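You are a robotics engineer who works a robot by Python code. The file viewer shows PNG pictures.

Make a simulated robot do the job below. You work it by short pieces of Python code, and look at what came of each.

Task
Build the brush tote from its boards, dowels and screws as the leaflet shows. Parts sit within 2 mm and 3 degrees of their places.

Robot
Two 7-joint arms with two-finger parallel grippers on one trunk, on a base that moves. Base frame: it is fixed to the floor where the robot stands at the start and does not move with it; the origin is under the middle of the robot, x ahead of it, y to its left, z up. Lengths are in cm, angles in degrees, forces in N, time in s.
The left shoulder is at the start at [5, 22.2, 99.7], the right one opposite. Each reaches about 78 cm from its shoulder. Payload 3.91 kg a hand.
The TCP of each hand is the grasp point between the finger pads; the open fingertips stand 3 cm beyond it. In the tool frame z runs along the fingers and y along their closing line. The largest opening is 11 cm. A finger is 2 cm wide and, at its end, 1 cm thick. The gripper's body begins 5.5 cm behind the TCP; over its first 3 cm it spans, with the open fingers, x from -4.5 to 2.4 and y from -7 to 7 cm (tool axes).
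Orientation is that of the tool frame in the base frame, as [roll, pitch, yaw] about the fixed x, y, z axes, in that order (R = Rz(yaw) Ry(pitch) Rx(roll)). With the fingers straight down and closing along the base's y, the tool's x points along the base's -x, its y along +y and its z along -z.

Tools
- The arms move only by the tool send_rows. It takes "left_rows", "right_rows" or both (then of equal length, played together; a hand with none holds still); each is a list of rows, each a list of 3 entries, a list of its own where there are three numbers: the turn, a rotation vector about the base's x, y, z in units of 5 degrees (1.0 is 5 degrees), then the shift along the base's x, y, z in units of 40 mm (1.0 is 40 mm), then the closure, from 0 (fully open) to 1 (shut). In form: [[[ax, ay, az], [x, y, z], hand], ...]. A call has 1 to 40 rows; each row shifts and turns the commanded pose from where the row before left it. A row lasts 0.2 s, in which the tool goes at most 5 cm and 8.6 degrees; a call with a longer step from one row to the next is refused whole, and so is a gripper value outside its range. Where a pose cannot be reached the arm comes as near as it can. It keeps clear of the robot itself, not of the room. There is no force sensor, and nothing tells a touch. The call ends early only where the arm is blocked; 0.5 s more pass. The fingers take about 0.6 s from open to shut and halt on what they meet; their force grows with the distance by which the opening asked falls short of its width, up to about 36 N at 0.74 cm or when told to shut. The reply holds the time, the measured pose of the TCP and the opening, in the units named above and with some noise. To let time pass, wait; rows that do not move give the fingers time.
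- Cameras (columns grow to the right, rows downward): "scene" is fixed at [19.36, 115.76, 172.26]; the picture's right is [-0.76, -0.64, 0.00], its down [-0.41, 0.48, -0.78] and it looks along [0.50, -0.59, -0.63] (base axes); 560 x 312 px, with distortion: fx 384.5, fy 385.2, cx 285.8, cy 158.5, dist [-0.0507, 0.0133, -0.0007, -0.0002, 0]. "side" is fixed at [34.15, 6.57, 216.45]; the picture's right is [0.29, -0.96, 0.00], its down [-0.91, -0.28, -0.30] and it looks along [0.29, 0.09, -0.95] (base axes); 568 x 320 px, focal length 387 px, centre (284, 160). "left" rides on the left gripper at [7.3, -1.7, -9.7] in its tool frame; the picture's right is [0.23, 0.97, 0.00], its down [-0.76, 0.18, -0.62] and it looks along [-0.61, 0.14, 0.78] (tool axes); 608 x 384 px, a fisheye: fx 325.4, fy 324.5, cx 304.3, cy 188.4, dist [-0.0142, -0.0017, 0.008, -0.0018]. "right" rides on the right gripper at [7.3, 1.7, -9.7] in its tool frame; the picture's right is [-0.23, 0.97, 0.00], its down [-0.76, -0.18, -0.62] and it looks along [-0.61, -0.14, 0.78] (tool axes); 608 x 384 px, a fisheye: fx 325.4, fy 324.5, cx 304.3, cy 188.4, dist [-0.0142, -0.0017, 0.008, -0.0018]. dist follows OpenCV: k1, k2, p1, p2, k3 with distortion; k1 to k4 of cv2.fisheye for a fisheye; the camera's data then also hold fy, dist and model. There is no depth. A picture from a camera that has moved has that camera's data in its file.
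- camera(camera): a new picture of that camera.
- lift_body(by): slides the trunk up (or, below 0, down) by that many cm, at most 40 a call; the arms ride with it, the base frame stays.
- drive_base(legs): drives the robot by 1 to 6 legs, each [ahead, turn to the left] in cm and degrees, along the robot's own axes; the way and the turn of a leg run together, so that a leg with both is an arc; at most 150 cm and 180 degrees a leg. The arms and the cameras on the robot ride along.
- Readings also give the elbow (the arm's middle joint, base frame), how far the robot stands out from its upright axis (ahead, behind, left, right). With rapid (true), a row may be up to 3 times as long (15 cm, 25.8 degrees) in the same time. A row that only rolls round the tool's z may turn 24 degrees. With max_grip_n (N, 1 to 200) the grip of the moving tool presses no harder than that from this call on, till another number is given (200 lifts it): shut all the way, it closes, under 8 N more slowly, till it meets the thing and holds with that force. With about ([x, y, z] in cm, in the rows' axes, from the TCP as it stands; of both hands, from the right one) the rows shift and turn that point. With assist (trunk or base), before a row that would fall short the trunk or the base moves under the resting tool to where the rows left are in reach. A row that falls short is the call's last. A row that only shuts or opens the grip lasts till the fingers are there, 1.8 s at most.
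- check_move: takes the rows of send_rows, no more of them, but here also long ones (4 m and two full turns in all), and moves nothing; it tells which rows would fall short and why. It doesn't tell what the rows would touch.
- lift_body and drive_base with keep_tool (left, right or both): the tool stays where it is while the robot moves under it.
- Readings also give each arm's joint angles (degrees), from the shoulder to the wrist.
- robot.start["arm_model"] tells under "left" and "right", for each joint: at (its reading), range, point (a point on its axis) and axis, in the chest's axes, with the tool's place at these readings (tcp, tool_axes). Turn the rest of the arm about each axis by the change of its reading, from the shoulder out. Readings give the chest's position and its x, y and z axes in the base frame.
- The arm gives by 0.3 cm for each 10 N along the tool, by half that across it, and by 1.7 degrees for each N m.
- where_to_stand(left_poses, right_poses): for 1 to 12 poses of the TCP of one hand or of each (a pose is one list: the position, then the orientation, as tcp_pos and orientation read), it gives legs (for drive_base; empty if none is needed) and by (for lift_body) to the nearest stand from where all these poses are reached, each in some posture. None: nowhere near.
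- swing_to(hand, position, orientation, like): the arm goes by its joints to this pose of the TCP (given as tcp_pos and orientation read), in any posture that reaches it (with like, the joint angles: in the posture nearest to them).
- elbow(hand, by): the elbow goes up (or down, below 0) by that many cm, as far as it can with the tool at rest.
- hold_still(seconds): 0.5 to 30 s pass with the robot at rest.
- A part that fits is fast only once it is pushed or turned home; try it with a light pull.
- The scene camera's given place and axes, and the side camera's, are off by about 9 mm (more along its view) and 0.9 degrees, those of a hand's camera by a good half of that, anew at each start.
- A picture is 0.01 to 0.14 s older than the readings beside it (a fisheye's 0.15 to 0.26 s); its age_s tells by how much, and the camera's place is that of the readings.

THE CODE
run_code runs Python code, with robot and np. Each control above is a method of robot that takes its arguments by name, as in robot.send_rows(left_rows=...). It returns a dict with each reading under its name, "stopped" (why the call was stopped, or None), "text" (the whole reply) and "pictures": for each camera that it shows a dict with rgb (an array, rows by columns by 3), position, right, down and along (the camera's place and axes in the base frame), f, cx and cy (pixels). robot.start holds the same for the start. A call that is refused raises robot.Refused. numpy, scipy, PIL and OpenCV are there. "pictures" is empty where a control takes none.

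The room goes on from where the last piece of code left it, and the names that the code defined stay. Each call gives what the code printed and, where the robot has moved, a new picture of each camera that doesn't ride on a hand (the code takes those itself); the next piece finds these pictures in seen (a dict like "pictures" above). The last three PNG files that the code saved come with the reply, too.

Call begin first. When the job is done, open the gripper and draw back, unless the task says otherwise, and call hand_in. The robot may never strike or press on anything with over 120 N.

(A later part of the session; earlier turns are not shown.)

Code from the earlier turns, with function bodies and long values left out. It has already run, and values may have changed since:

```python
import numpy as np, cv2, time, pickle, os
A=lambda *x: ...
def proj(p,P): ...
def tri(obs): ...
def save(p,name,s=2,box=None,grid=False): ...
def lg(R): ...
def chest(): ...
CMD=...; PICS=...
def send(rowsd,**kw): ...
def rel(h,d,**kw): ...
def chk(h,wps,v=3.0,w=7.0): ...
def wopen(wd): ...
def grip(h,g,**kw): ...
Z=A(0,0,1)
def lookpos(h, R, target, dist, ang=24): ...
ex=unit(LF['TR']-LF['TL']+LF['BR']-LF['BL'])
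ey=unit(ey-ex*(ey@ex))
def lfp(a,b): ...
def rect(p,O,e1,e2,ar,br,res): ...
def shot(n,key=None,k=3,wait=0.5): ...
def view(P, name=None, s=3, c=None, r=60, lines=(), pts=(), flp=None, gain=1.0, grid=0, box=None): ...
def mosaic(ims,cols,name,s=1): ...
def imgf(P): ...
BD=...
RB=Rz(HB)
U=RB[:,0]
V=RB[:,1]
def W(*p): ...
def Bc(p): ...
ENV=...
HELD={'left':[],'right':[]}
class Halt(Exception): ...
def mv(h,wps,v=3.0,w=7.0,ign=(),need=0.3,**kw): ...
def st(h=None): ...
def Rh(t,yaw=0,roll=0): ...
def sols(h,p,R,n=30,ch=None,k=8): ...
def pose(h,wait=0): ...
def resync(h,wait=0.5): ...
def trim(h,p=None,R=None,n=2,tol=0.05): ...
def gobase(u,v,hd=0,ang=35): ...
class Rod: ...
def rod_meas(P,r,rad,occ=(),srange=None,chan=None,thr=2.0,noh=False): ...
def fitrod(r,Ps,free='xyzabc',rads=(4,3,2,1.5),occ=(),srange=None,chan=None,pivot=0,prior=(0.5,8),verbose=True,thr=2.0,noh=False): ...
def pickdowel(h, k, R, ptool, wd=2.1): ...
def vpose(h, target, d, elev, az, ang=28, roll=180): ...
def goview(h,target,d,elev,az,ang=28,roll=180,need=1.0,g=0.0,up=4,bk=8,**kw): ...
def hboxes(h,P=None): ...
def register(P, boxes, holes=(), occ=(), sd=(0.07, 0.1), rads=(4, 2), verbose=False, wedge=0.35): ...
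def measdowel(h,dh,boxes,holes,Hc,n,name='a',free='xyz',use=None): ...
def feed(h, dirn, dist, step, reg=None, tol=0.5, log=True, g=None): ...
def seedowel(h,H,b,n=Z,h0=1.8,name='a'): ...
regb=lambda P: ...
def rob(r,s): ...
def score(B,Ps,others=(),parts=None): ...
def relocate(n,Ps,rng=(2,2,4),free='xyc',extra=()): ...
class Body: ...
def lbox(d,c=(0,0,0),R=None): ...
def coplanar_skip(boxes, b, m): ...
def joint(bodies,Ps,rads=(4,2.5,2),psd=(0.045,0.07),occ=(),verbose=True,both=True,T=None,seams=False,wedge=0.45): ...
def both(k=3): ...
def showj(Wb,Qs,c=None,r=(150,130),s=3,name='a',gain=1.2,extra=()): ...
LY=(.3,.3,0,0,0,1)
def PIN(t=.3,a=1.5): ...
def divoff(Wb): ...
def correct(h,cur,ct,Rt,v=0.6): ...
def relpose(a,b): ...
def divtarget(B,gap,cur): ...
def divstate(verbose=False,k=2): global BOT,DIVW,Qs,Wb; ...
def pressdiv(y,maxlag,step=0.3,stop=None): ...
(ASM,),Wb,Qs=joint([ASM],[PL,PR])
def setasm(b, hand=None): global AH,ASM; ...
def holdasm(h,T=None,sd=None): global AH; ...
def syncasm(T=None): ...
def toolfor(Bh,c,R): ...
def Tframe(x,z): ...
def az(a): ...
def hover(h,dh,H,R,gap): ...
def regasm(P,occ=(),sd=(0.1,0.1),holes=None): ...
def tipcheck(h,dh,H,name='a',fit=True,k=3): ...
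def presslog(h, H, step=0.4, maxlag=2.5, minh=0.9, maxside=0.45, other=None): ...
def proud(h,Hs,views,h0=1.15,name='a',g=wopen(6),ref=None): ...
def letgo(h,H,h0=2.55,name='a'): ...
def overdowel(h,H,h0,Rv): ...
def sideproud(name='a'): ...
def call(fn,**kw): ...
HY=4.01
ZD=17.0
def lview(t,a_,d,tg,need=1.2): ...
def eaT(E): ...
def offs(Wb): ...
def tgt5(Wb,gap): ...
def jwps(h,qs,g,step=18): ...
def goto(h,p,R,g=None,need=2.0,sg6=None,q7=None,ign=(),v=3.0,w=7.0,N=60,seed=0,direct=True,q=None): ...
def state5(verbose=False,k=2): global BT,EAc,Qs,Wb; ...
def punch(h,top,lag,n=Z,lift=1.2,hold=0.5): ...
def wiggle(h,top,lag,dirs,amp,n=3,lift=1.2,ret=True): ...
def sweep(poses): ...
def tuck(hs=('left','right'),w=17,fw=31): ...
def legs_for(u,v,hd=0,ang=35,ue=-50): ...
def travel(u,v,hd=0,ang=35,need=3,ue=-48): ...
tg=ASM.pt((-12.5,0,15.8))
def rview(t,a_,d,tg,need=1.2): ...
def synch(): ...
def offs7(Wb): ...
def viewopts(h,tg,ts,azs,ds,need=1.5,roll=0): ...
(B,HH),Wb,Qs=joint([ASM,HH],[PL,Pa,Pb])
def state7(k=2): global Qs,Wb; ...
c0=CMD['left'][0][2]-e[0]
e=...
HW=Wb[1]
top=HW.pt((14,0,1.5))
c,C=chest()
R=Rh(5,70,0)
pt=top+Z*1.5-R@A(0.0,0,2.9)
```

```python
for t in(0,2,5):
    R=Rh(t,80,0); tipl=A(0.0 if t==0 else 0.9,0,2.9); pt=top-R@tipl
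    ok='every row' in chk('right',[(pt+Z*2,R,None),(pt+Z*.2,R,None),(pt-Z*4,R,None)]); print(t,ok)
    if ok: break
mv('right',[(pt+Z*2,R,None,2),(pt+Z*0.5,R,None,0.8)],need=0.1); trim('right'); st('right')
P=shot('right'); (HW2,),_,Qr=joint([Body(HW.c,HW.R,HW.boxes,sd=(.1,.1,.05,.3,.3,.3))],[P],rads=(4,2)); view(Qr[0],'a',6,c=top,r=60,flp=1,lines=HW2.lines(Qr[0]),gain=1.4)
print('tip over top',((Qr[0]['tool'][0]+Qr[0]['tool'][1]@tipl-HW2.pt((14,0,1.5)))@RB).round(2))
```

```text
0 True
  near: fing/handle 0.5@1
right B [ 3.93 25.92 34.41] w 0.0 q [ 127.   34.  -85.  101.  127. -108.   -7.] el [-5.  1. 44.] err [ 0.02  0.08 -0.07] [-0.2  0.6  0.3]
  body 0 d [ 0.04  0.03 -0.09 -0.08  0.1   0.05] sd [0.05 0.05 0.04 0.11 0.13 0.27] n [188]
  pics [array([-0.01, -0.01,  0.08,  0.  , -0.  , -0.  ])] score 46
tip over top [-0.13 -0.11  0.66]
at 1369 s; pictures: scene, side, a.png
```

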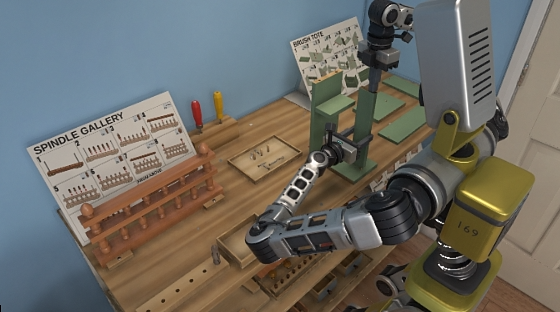

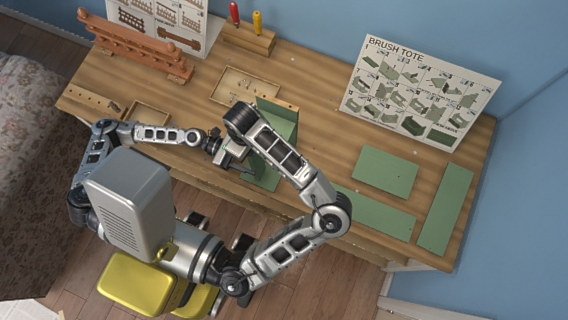

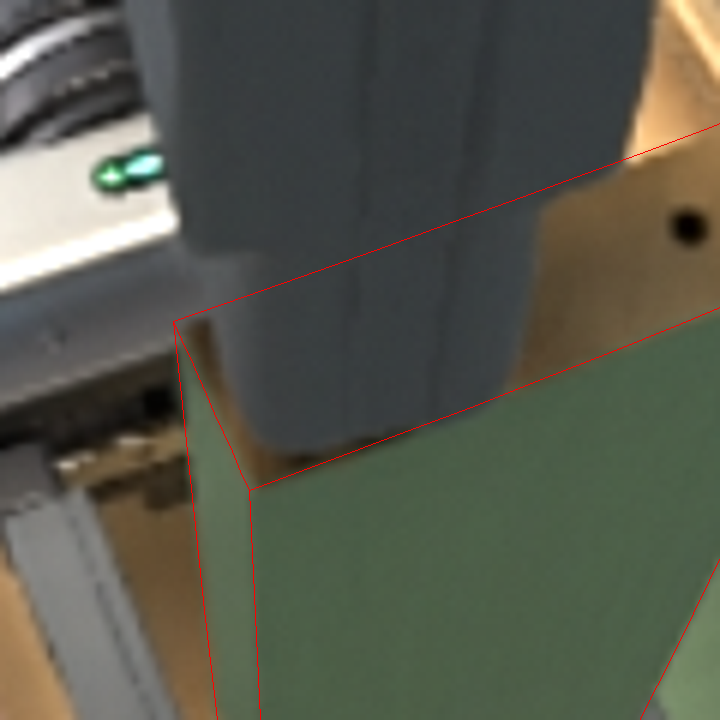

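```python
rel('right',U*0.12+V*0.1-Z*0.4,v=0.5)
q0,R0=pose('right',0.5); off=q0-CMD['right'][0]; l0,L0=pose('left'); hist=[]
def step2(dr,dl):
    send({'right':[[[0,0,0],[0,0,-dr/4],1.0]],'left':[[[0,0,0],[0,0,-dl/4],1.0]]})
dl=0.0
for i in range(14):
    step2(0.35,dl); q,Rq=pose('right',0.5); e=q-CMD['right'][0]-off; l,Rl=pose('left'); sink=(l0-l)[2]; el=l-CMD['left'][0]
    print('tip %.2f lag %.2f side %s | sink %.2f left lag %s turn %s'%((q-top)[2]-2.9,e[2],(e@RB)[:2].round(2),sink,(el@RB).round(2),(lg(Rl@L0.T)@RB).round(1)))
    dl=float(np.clip(0.14-el[2]*0.7,0,0.3)) if sink<1.4 else 0.0; hist.append(sink)
    if e[2]>2.45 or np.linalg.norm(e[:2])>0.5: break
rel('right',Z*(e[2]+1.5),v=0.8)
```

```text
tip 0.04 lag 0.36 side [-0.13 -0.06] | sink 0.11 left lag [ 0.14 -0.02  0.02] turn [-0.   0.   0.1]
tip -0.19 lag 0.48 side [-0.11  0.07] | sink 0.26 left lag [ 0.18  0.07 -0.  ] turn [-0.  -0.1  0. ]
tip -0.41 lag 0.62 side [-0.07  0.05] | sink 0.42 left lag [ 0.15  0.   -0.02] turn [ 0.  -0.1  0.1]
tip -0.47 lag 0.91 side [-0.24  0.09] | sink 0.64 left lag [ 0.2  -0.01 -0.09] turn [ 0.1 -0.2  0.1]
tip -0.63 lag 1.09 side [-0.16  0.02] | sink 0.76 left lag [ 0.22 -0.01 -0.01] turn [ 0.1 -0.2  0. ]
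tip -0.87 lag 1.20 side [-0.13  0.  ] | sink 0.97 left lag [ 0.09  0.   -0.07] turn [ 0.1 -0.1  0.2]
tip -0.95 lag 1.47 side [-0.11  0.02] | sink 1.16 left lag [ 0.1   0.03 -0.08] turn [ 0.1 -0.1  0.1]
tip -1.25 lag 1.52 side [-0.11 -0.  ] | sink 1.19 left lag [0.15 0.02 0.09] turn [ 0.1 -0.1  0.2]
tip -1.33 lag 1.79 side [-0.15 -0.  ] | sink 1.44 left lag [ 0.19 -0.02 -0.08] turn [-0.  -0.1  0.1]
tip -1.30 lag 2.17 side [-0.18  0.  ] | sink 1.44 left lag [ 0.12 -0.08 -0.09] turn [ 0.1 -0.2  0. ]
tip -1.30 lag 2.52 side [-0.2   0.03] | sink 1.45 left lag [ 0.12 -0.07 -0.09] turn [ 0.  -0.2 -0. ]
at 1384 s; pictures: scene, side
```

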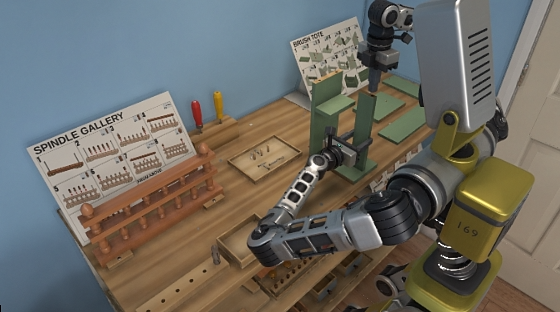

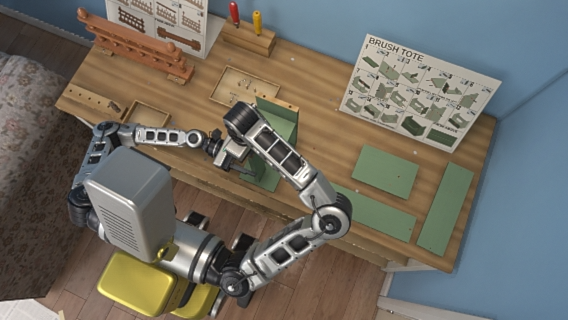

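```python
resync('right'); resync('left',0); synch(); top=ASM.pt((14,0,15.5)); Ps=[]
for t,yw,d in[(18,70,19),(25,20,19)]:
    Rl=Rh(t,yw,0)
    try: goto('right',lookpos('right',Rl,top+U*1.5,d,22),Rl,g=0.0,need=1.2); Ps.append(shot('right'))
    except Halt as e_: print(e_)
Ps.append(rview(55,100,23,tg))
HW=Body(ASM.pt((0,0,15.5)),ASM.R,[lbox((28,1.6,5.5))],holes=[(A(14,0,1.5),A(1,0,0),0.405),(A(14,0,-1.5),A(1,0,0),0.15)],sd=(.1,.1,.05,.4,.4,1.0))
ASM.rods=[]; ASM.holes=[(A(14,s*HY,0),A(1,0,0),0.405) for s in(1,-1)]; ASM.sd=A(.15,.15,0,0,0,.5)
(B,HW),Wb,Qs=joint([ASM,HW],Ps+[shot('left',wait=0)]); offs7(Wb); showj(Wb,Qs[:-1],s=1.5); setasm(B); print(B.loc(HW.pt((14,0,1.5))))
```

```text
body 0 d [-0.07 -0.05  0.    0.    0.   -0.06] sd [0.02 0.02 0.   0.   0.   0.07] n [217, 290, 195, 59]
  body 1 d [-0.04  0.01  0.01 -0.1  -0.05  0.39] sd [0.02 0.03 0.01 0.07 0.04 0.13] n [140, 120, 68, 59]
  pics [array([-0.01, -0.02,  0.  ,  0.06,  0.01,  0.05]), array([-0.05, -0.  ,  0.01,  0.04,  0.07,  0.03]), array([ 0.07, -0.04, -0.07, -0.04, -0.12,  0.04]), array([ 0.  ,  0.07, -0.06, -0.03,  0.03, -0.14])] score 468
  hole - dowel axis [ 0.01  0.01 -0.03] pilot - screw hole [ 0.03 -0.03] turn [ 0.45 -0.06  0.1 ]
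[14.01  0.06 17.  ]
at 1395 s; pictures: scene, side, a.png
```

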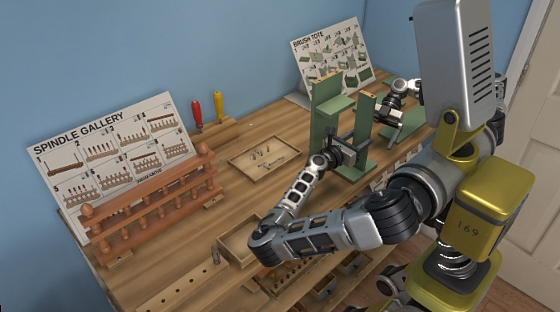

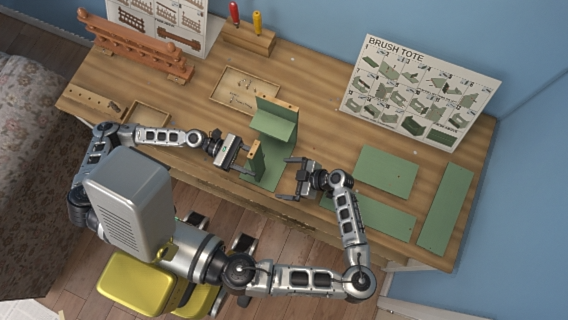

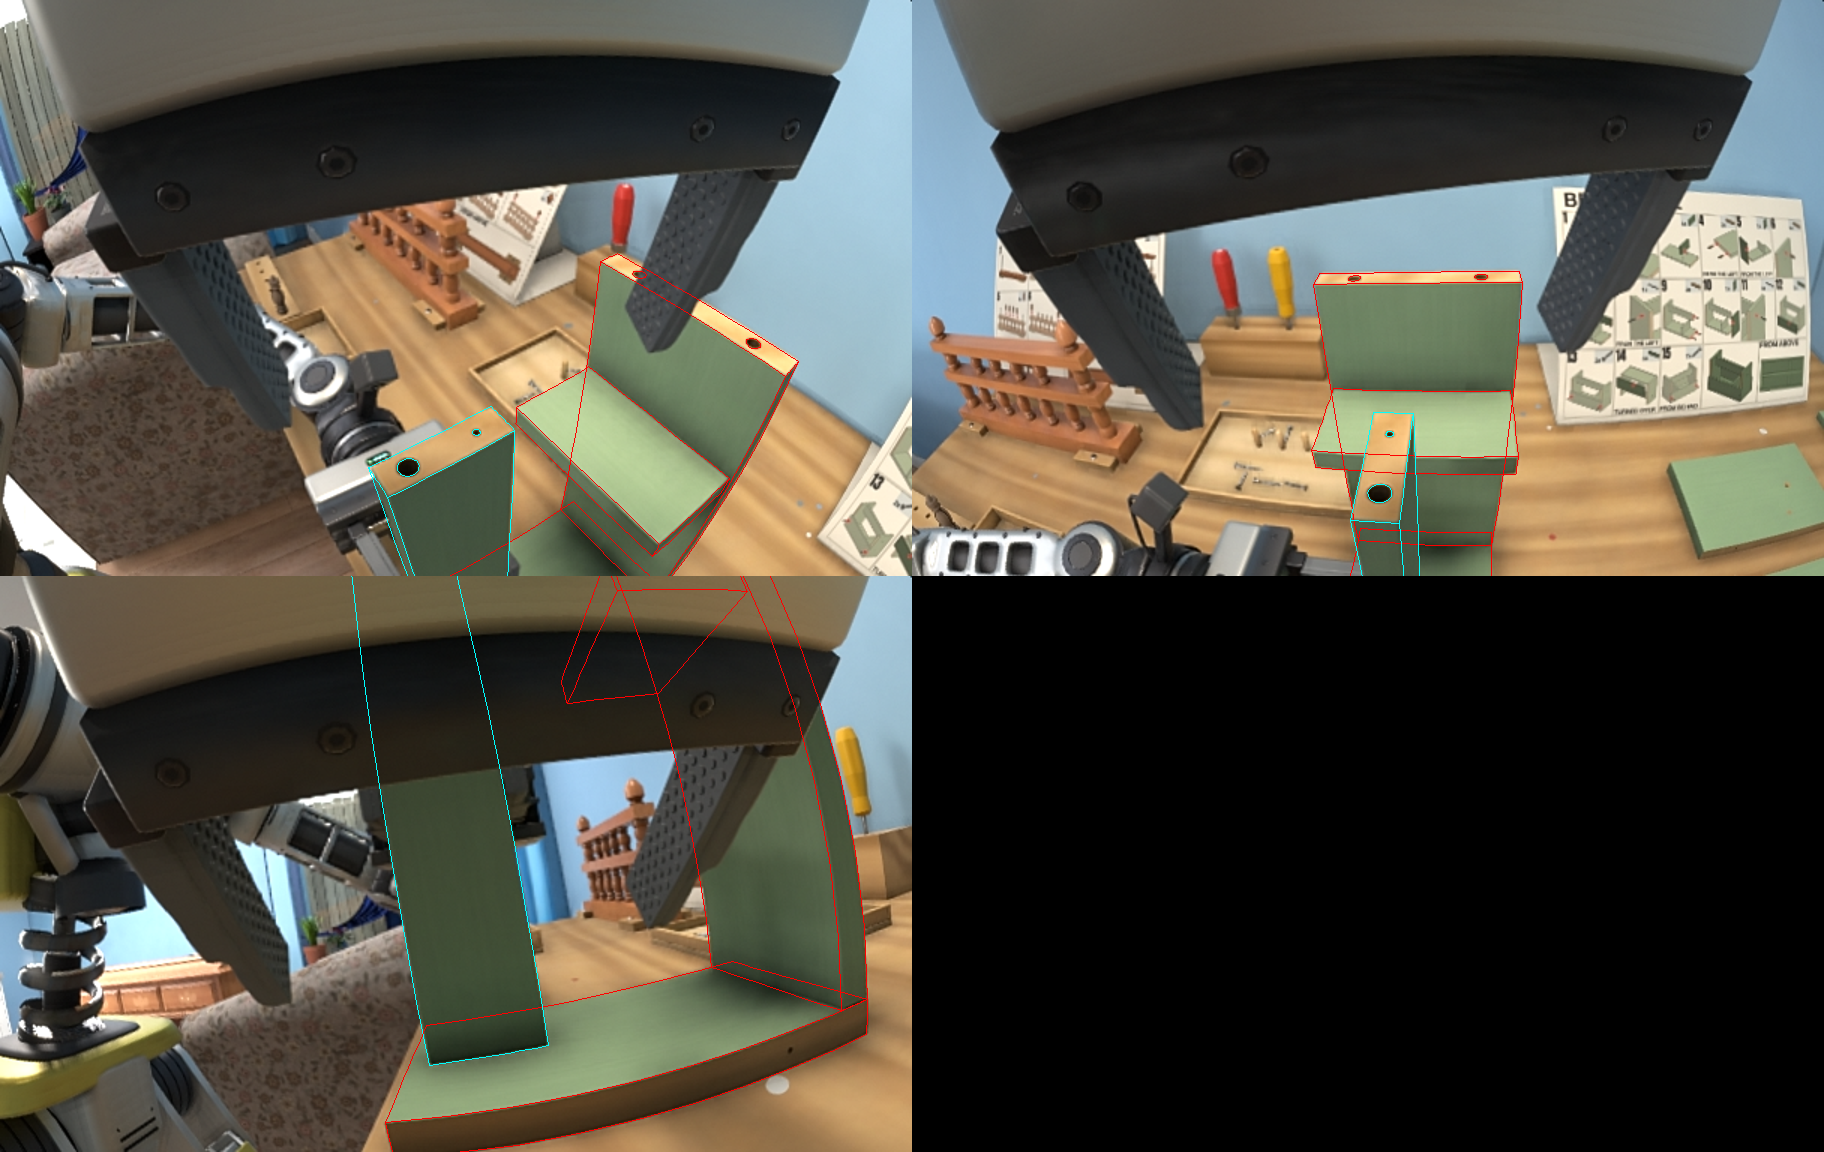

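```python
grip('left',wopen(8.5)); HELD['left']=[]; del ENV['dw6']
ANAMES=['bottom','div','endA','handle']; setasm(Body(ASM.c,ASM.R,ASM.boxes+[lbox((28,1.6,5.5),(0,0,15.5))],[],ASM.holes+[(A(14,0,ZD),A(1,0,0),0.405)],LY))
mv('left',[(CMD['left'][0]+V*8,None,None,1.5)],need=0.5)
tg=W(28.2,45,0.9); Ps=[]
for t,a_,d in[(32,-5,19.5),(32,-60,19.5)]:
    Rl=Rh(t,a_,0); goto('left',lookpos('left',Rl,tg,d,20),Rl,g=0.0,need=1.0); Ps.append(shot('left',k=6)); st('left')
view(Ps[0],'a',8,c=tg,r=(110,60),flp=1); view(Ps[1],'b',8,c=tg,r=(110,60),flp=1);
```

```text
near: fing/handle 1.5@0
left B [24.15 45.15  8.35] w 10.98 q [ 83.  28. -87.  96.  55. -76.  67.] el [ 1. 72. 25.] err [-0.08  0.16 -0.13] [-0.2  0.   0. ]
left B [25.97 48.33  8.3 ] w 10.98 q [ 80.  36. -81.  82.  91. -61. -17.] el [-1. 76. 24.] err [ 0.06  0.09 -0.18] [0.2 0.  0. ]
at 1405 s; pictures: scene, side, a.png, b.png
```

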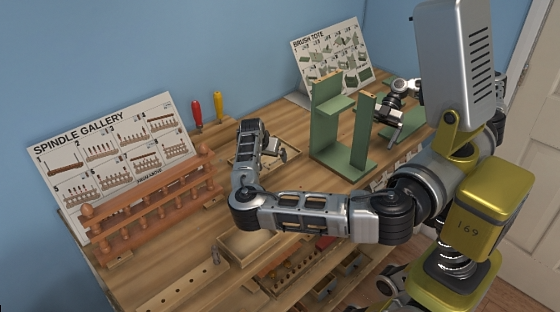

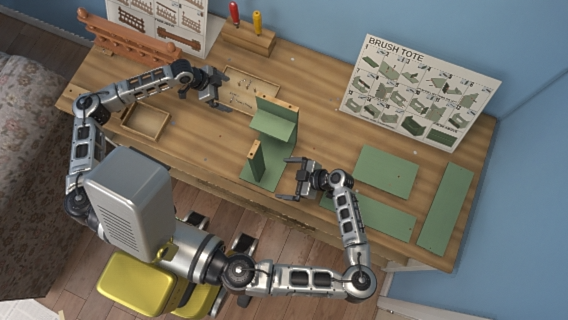

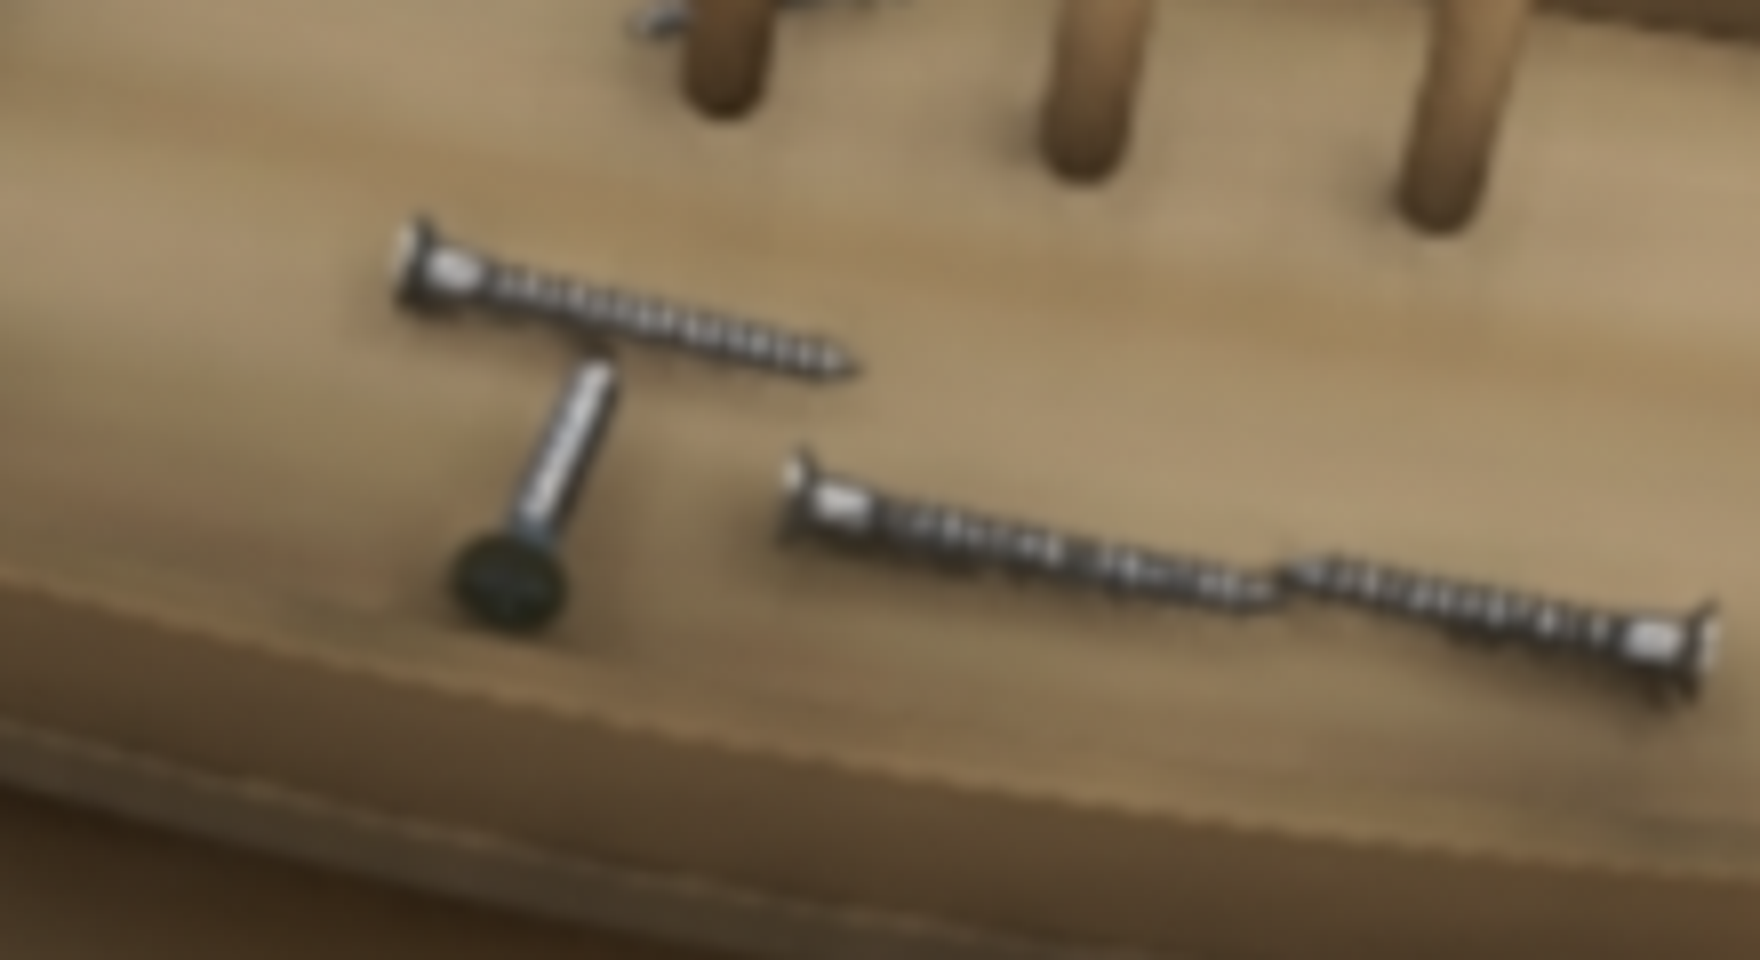

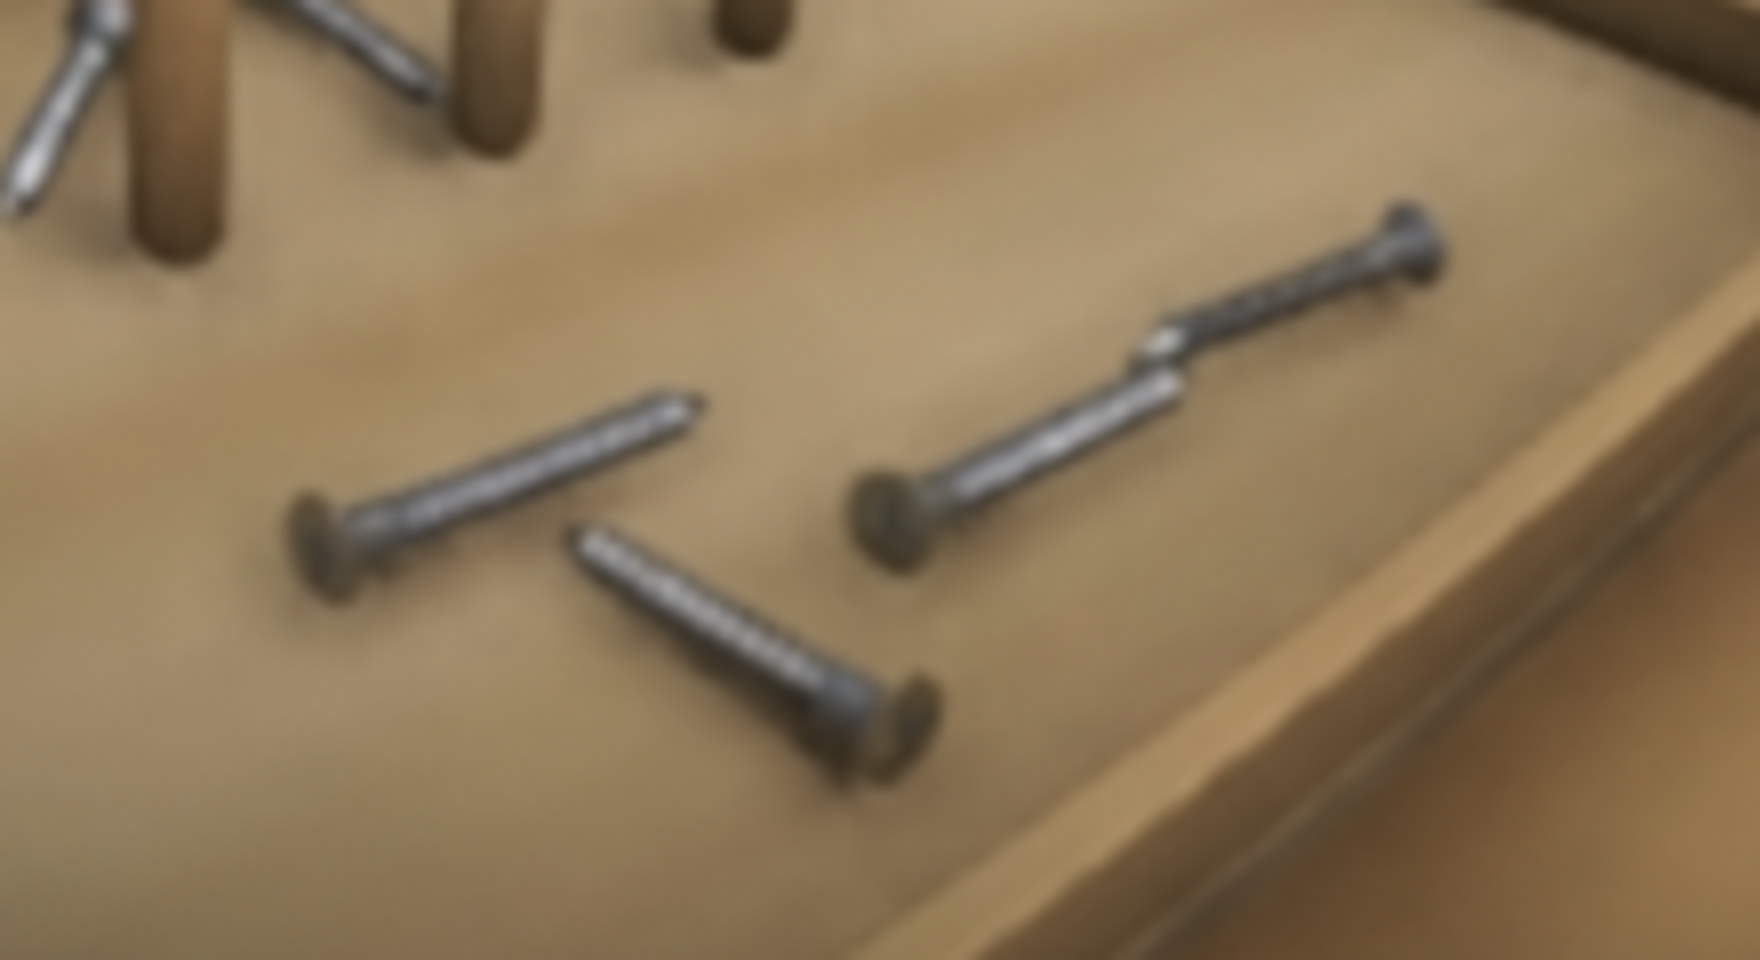

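```python
def pix(P,c,r,s,xy,flp=True):
    # pixel of the original picture for position xy in a view(...) crop
    u=proj(P,c)[0]; rx,ry=(r,r) if np.isscalar(r) else r; x,y=xy
    if flp: x,y=2*rx*s-1-x,2*ry*s-1-y
    return A(int(u[0]-rx)+(x+.5)/s-.5,int(u[1]-ry)+(y+.5)/s-.5)
def enh(P,uv,r,s,flp=True):
    im=imgf(P); x,y=int(round(uv[0])),int(round(uv[1])); w=im[y-r:y+r,x-r:x+r]; c=w[r//2+1:-r//2-1,r//2+1:-r//2-1]; lo,hi=c.min(),np.percentile(c,95)
    w=np.clip((w-lo)/(hi-lo)*255,0,255).astype(np.uint8); w=cv2.resize(w,None,fx=s,fy=s,interpolation=cv2.INTER_CUBIC); return w[::-1,::-1] if flp else w
f=lambda i,xy:pix(Ps[i],tg,(110,60),8,xy)
mosaic([enh(Ps[0],f(0,(508,585)),10,30),enh(Ps[1],f(1,(885,520)),10,30)],2,'a')
SC={}
for n,(h0,t0,h1,t1) in {'s1':((405,263),(862,370),(315,548),(706,403)),'s2':((508,585),(603,345),(905,728),(563,530)),'s3':((790,498),(1283,598),(882,520),(1190,372)),'s4':((1712,652),(1275,568),(1420,240),(1130,365))}.items():
    a,ea=tri([(Ps[0],f(0,h0)),(Ps[1],f(1,h1))]); b,eb=tri([(Ps[0],f(0,t0)),(Ps[1],f(1,t1))]); SC[n]=(a,b); print(n,Bc(a).round(2),Bc(b).round(2),round(np.linalg.norm(a-b),2),ea,eb)
print('head dia',np.linalg.norm(Ps[0]['position']-SC['s2'][0])*(568-450)/8/325)
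```

```text
s1 [29.68 48.74  1.02] [29.62 45.21  0.8 ] 3.53 [0.31, 0.37] [0.39, 0.4]
s2 [26.11 47.07  1.04] [29.1  47.11  0.9 ] 3.0 [0.26, 0.27] [1.27, 1.39]
s3 [27.69 45.48  0.96] [27.52 42.08  0.85] 3.41 [0.12, 0.12] [0.37, 0.32]
s4 [27.24 39.1   1.02] [28.05 42.1   0.67] 3.13 [0.23, 0.19] [0.75, 0.67]
head dia 0.7602608546408315
at 1405 s; pictures: a.png
```

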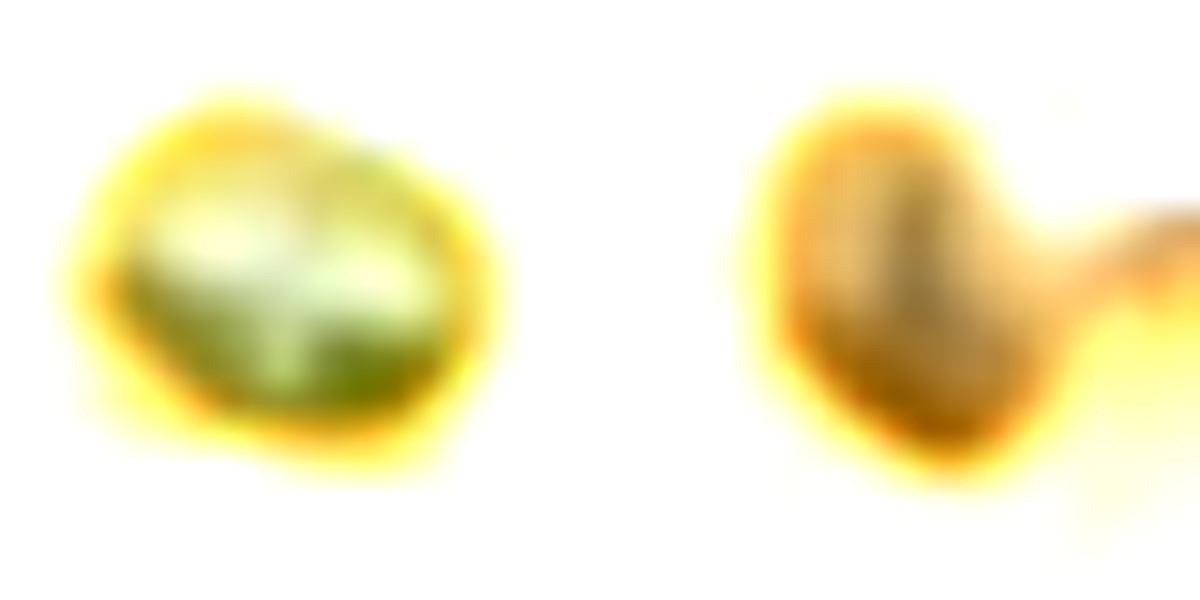

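```python
im1=rect(PICS['lf_-14_3'],lfp(-14,3),ex,ey,(-8.5,10.5),(-7,6),0.014)
im2=rect(PICS['lf_12_3'],lfp(12,3),ex,ey,(-8.5,10.5),(-7,6),0.014)
im3=rect(PICS['lf_-14_12'],lfp(-14,12),ex,ey,(-8.5,12.5),(-7,5),0.014)
save(im1,'a',1); save(im2,'b',1); save(im3,'c',1)
```

```text
at 1405 s; pictures: a.png, b.png, c.png
```

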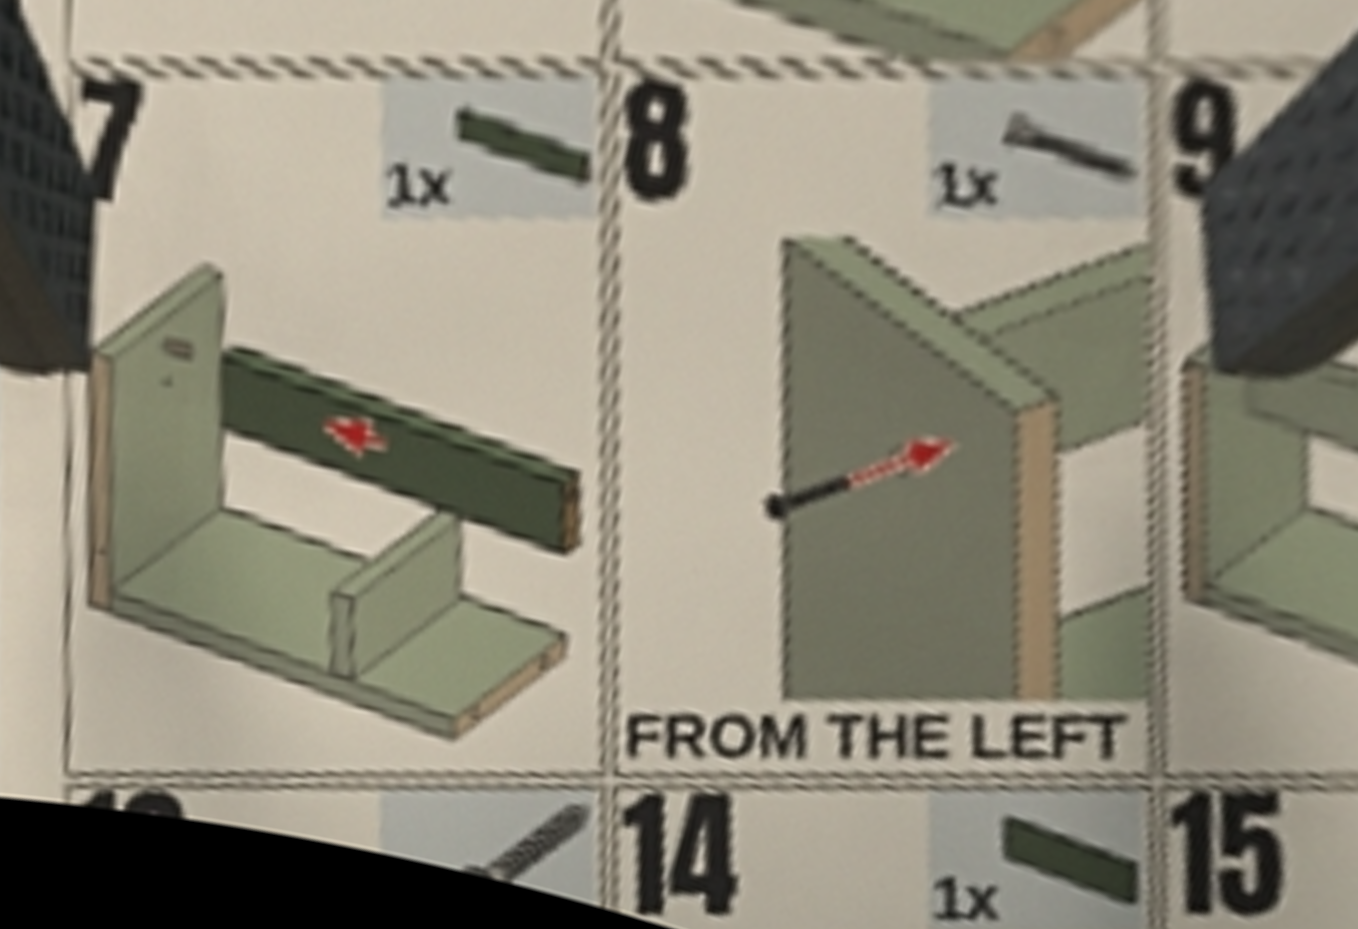

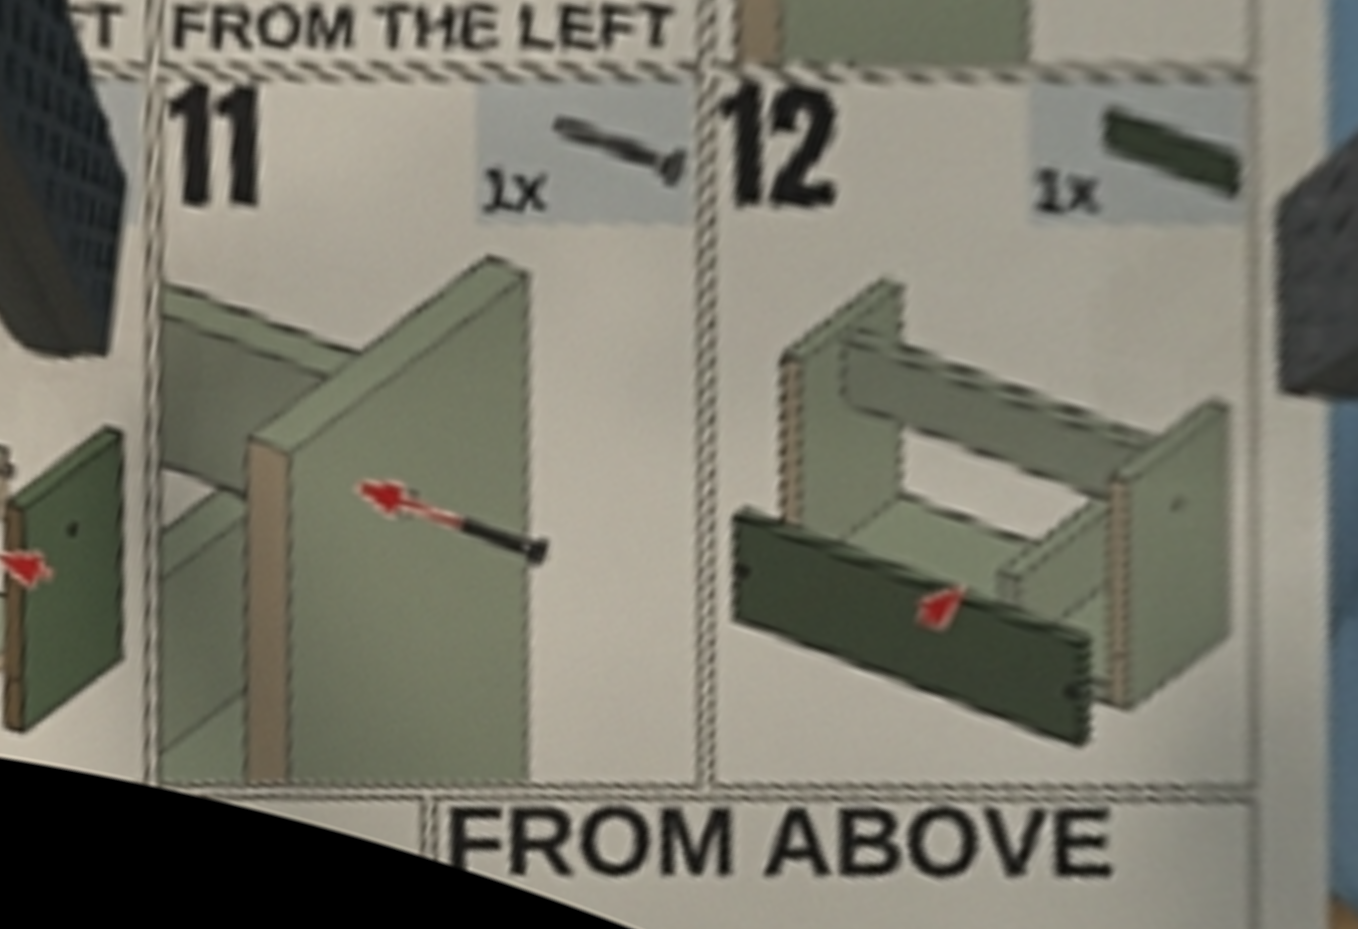

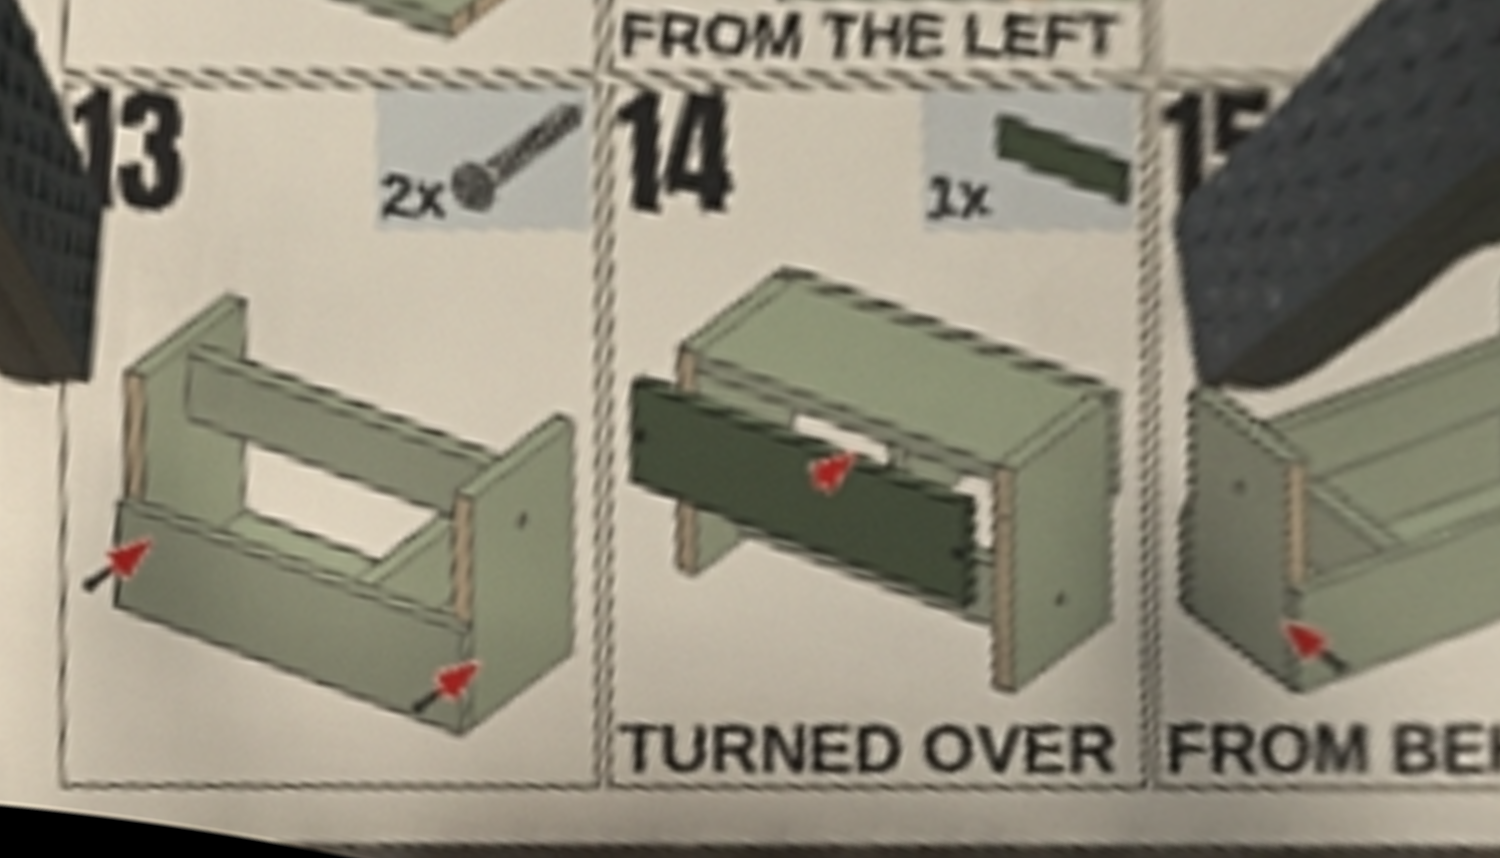

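```python
mv('left',[(CMD['left'][0]+Z*8,None)])
Ps=[]
for p,R in[(W(38,52,15),Rh(80,-5,180)),(W(40,57,17),Rh(75,-25,180)),(W(40,50,13),Rh(82,0,180))]:
    goto('left',p,R,g=0.0,need=2); Ps.append(shot('left',k=4)); st('left')
mosaic([view(P,None,1.5) for P in Ps],2,'a')
```

```text
left B [38.07 52.15 14.87] w 10.98 q [  89.   31. -108.   83.   -2.  -46.  -74.] el [ 1. 74. 28.] err [ 0.07  0.15 -0.13] [0.1 0.1 0.1]
Traceback (most recent call last):
  File "code184", line 5, in <module>
    goto('left',p,R,g=0.0,need=2); Ps.append(shot('left',k=4)); st('left')
    ~~~~^^^^^^^^^^^^^^^^^^^^^^^^^
Halt: end poses too tight -3.1 (('body', 'gallery'), np.float64(-2.896854831472222))
at 1413 s; pictures: scene, side
```

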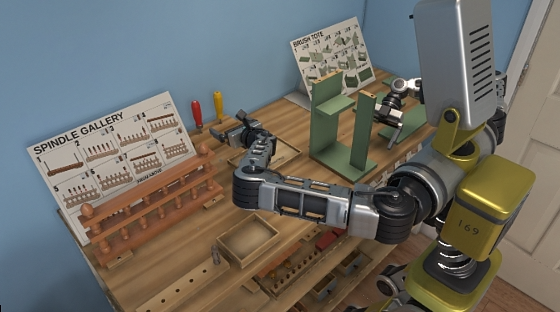

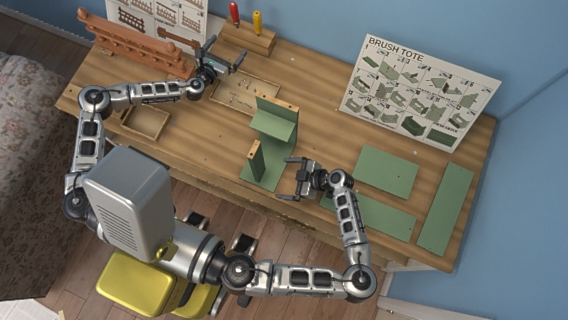

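```python
for p,R in[(W(45,56,15),Rh(88,0,180)),(W(44,47,15),Rh(88,-5,180))]:
    goto('left',p,R,g=0.0,need=1.5); Ps.append(shot('left',k=4)); st('left')
mosaic([view(P,None,1.5) for P in Ps],2,'a'); view(Ps[1],'b',4.5,c=W(53,52,13),r=(170,120),gain=1.2);
```

```text
left B [44.91 56.17 14.88] w 10.98 q [  83.   24. -104.   58.  -17.  -37.  -63.] el [ 2. 70. 24.] err [-0.09  0.17 -0.12] [ 0.1  0.2 -0.1]
left B [44.05 47.18 14.89] w 10.98 q [  82.   15. -102.   57.  -16.  -40.  -66.] el [ 3. 66. 24.] err [ 0.05  0.18 -0.11] [-0.2 -0.1 -0. ]
at 1416 s; pictures: scene, side, a.png, b.png
```

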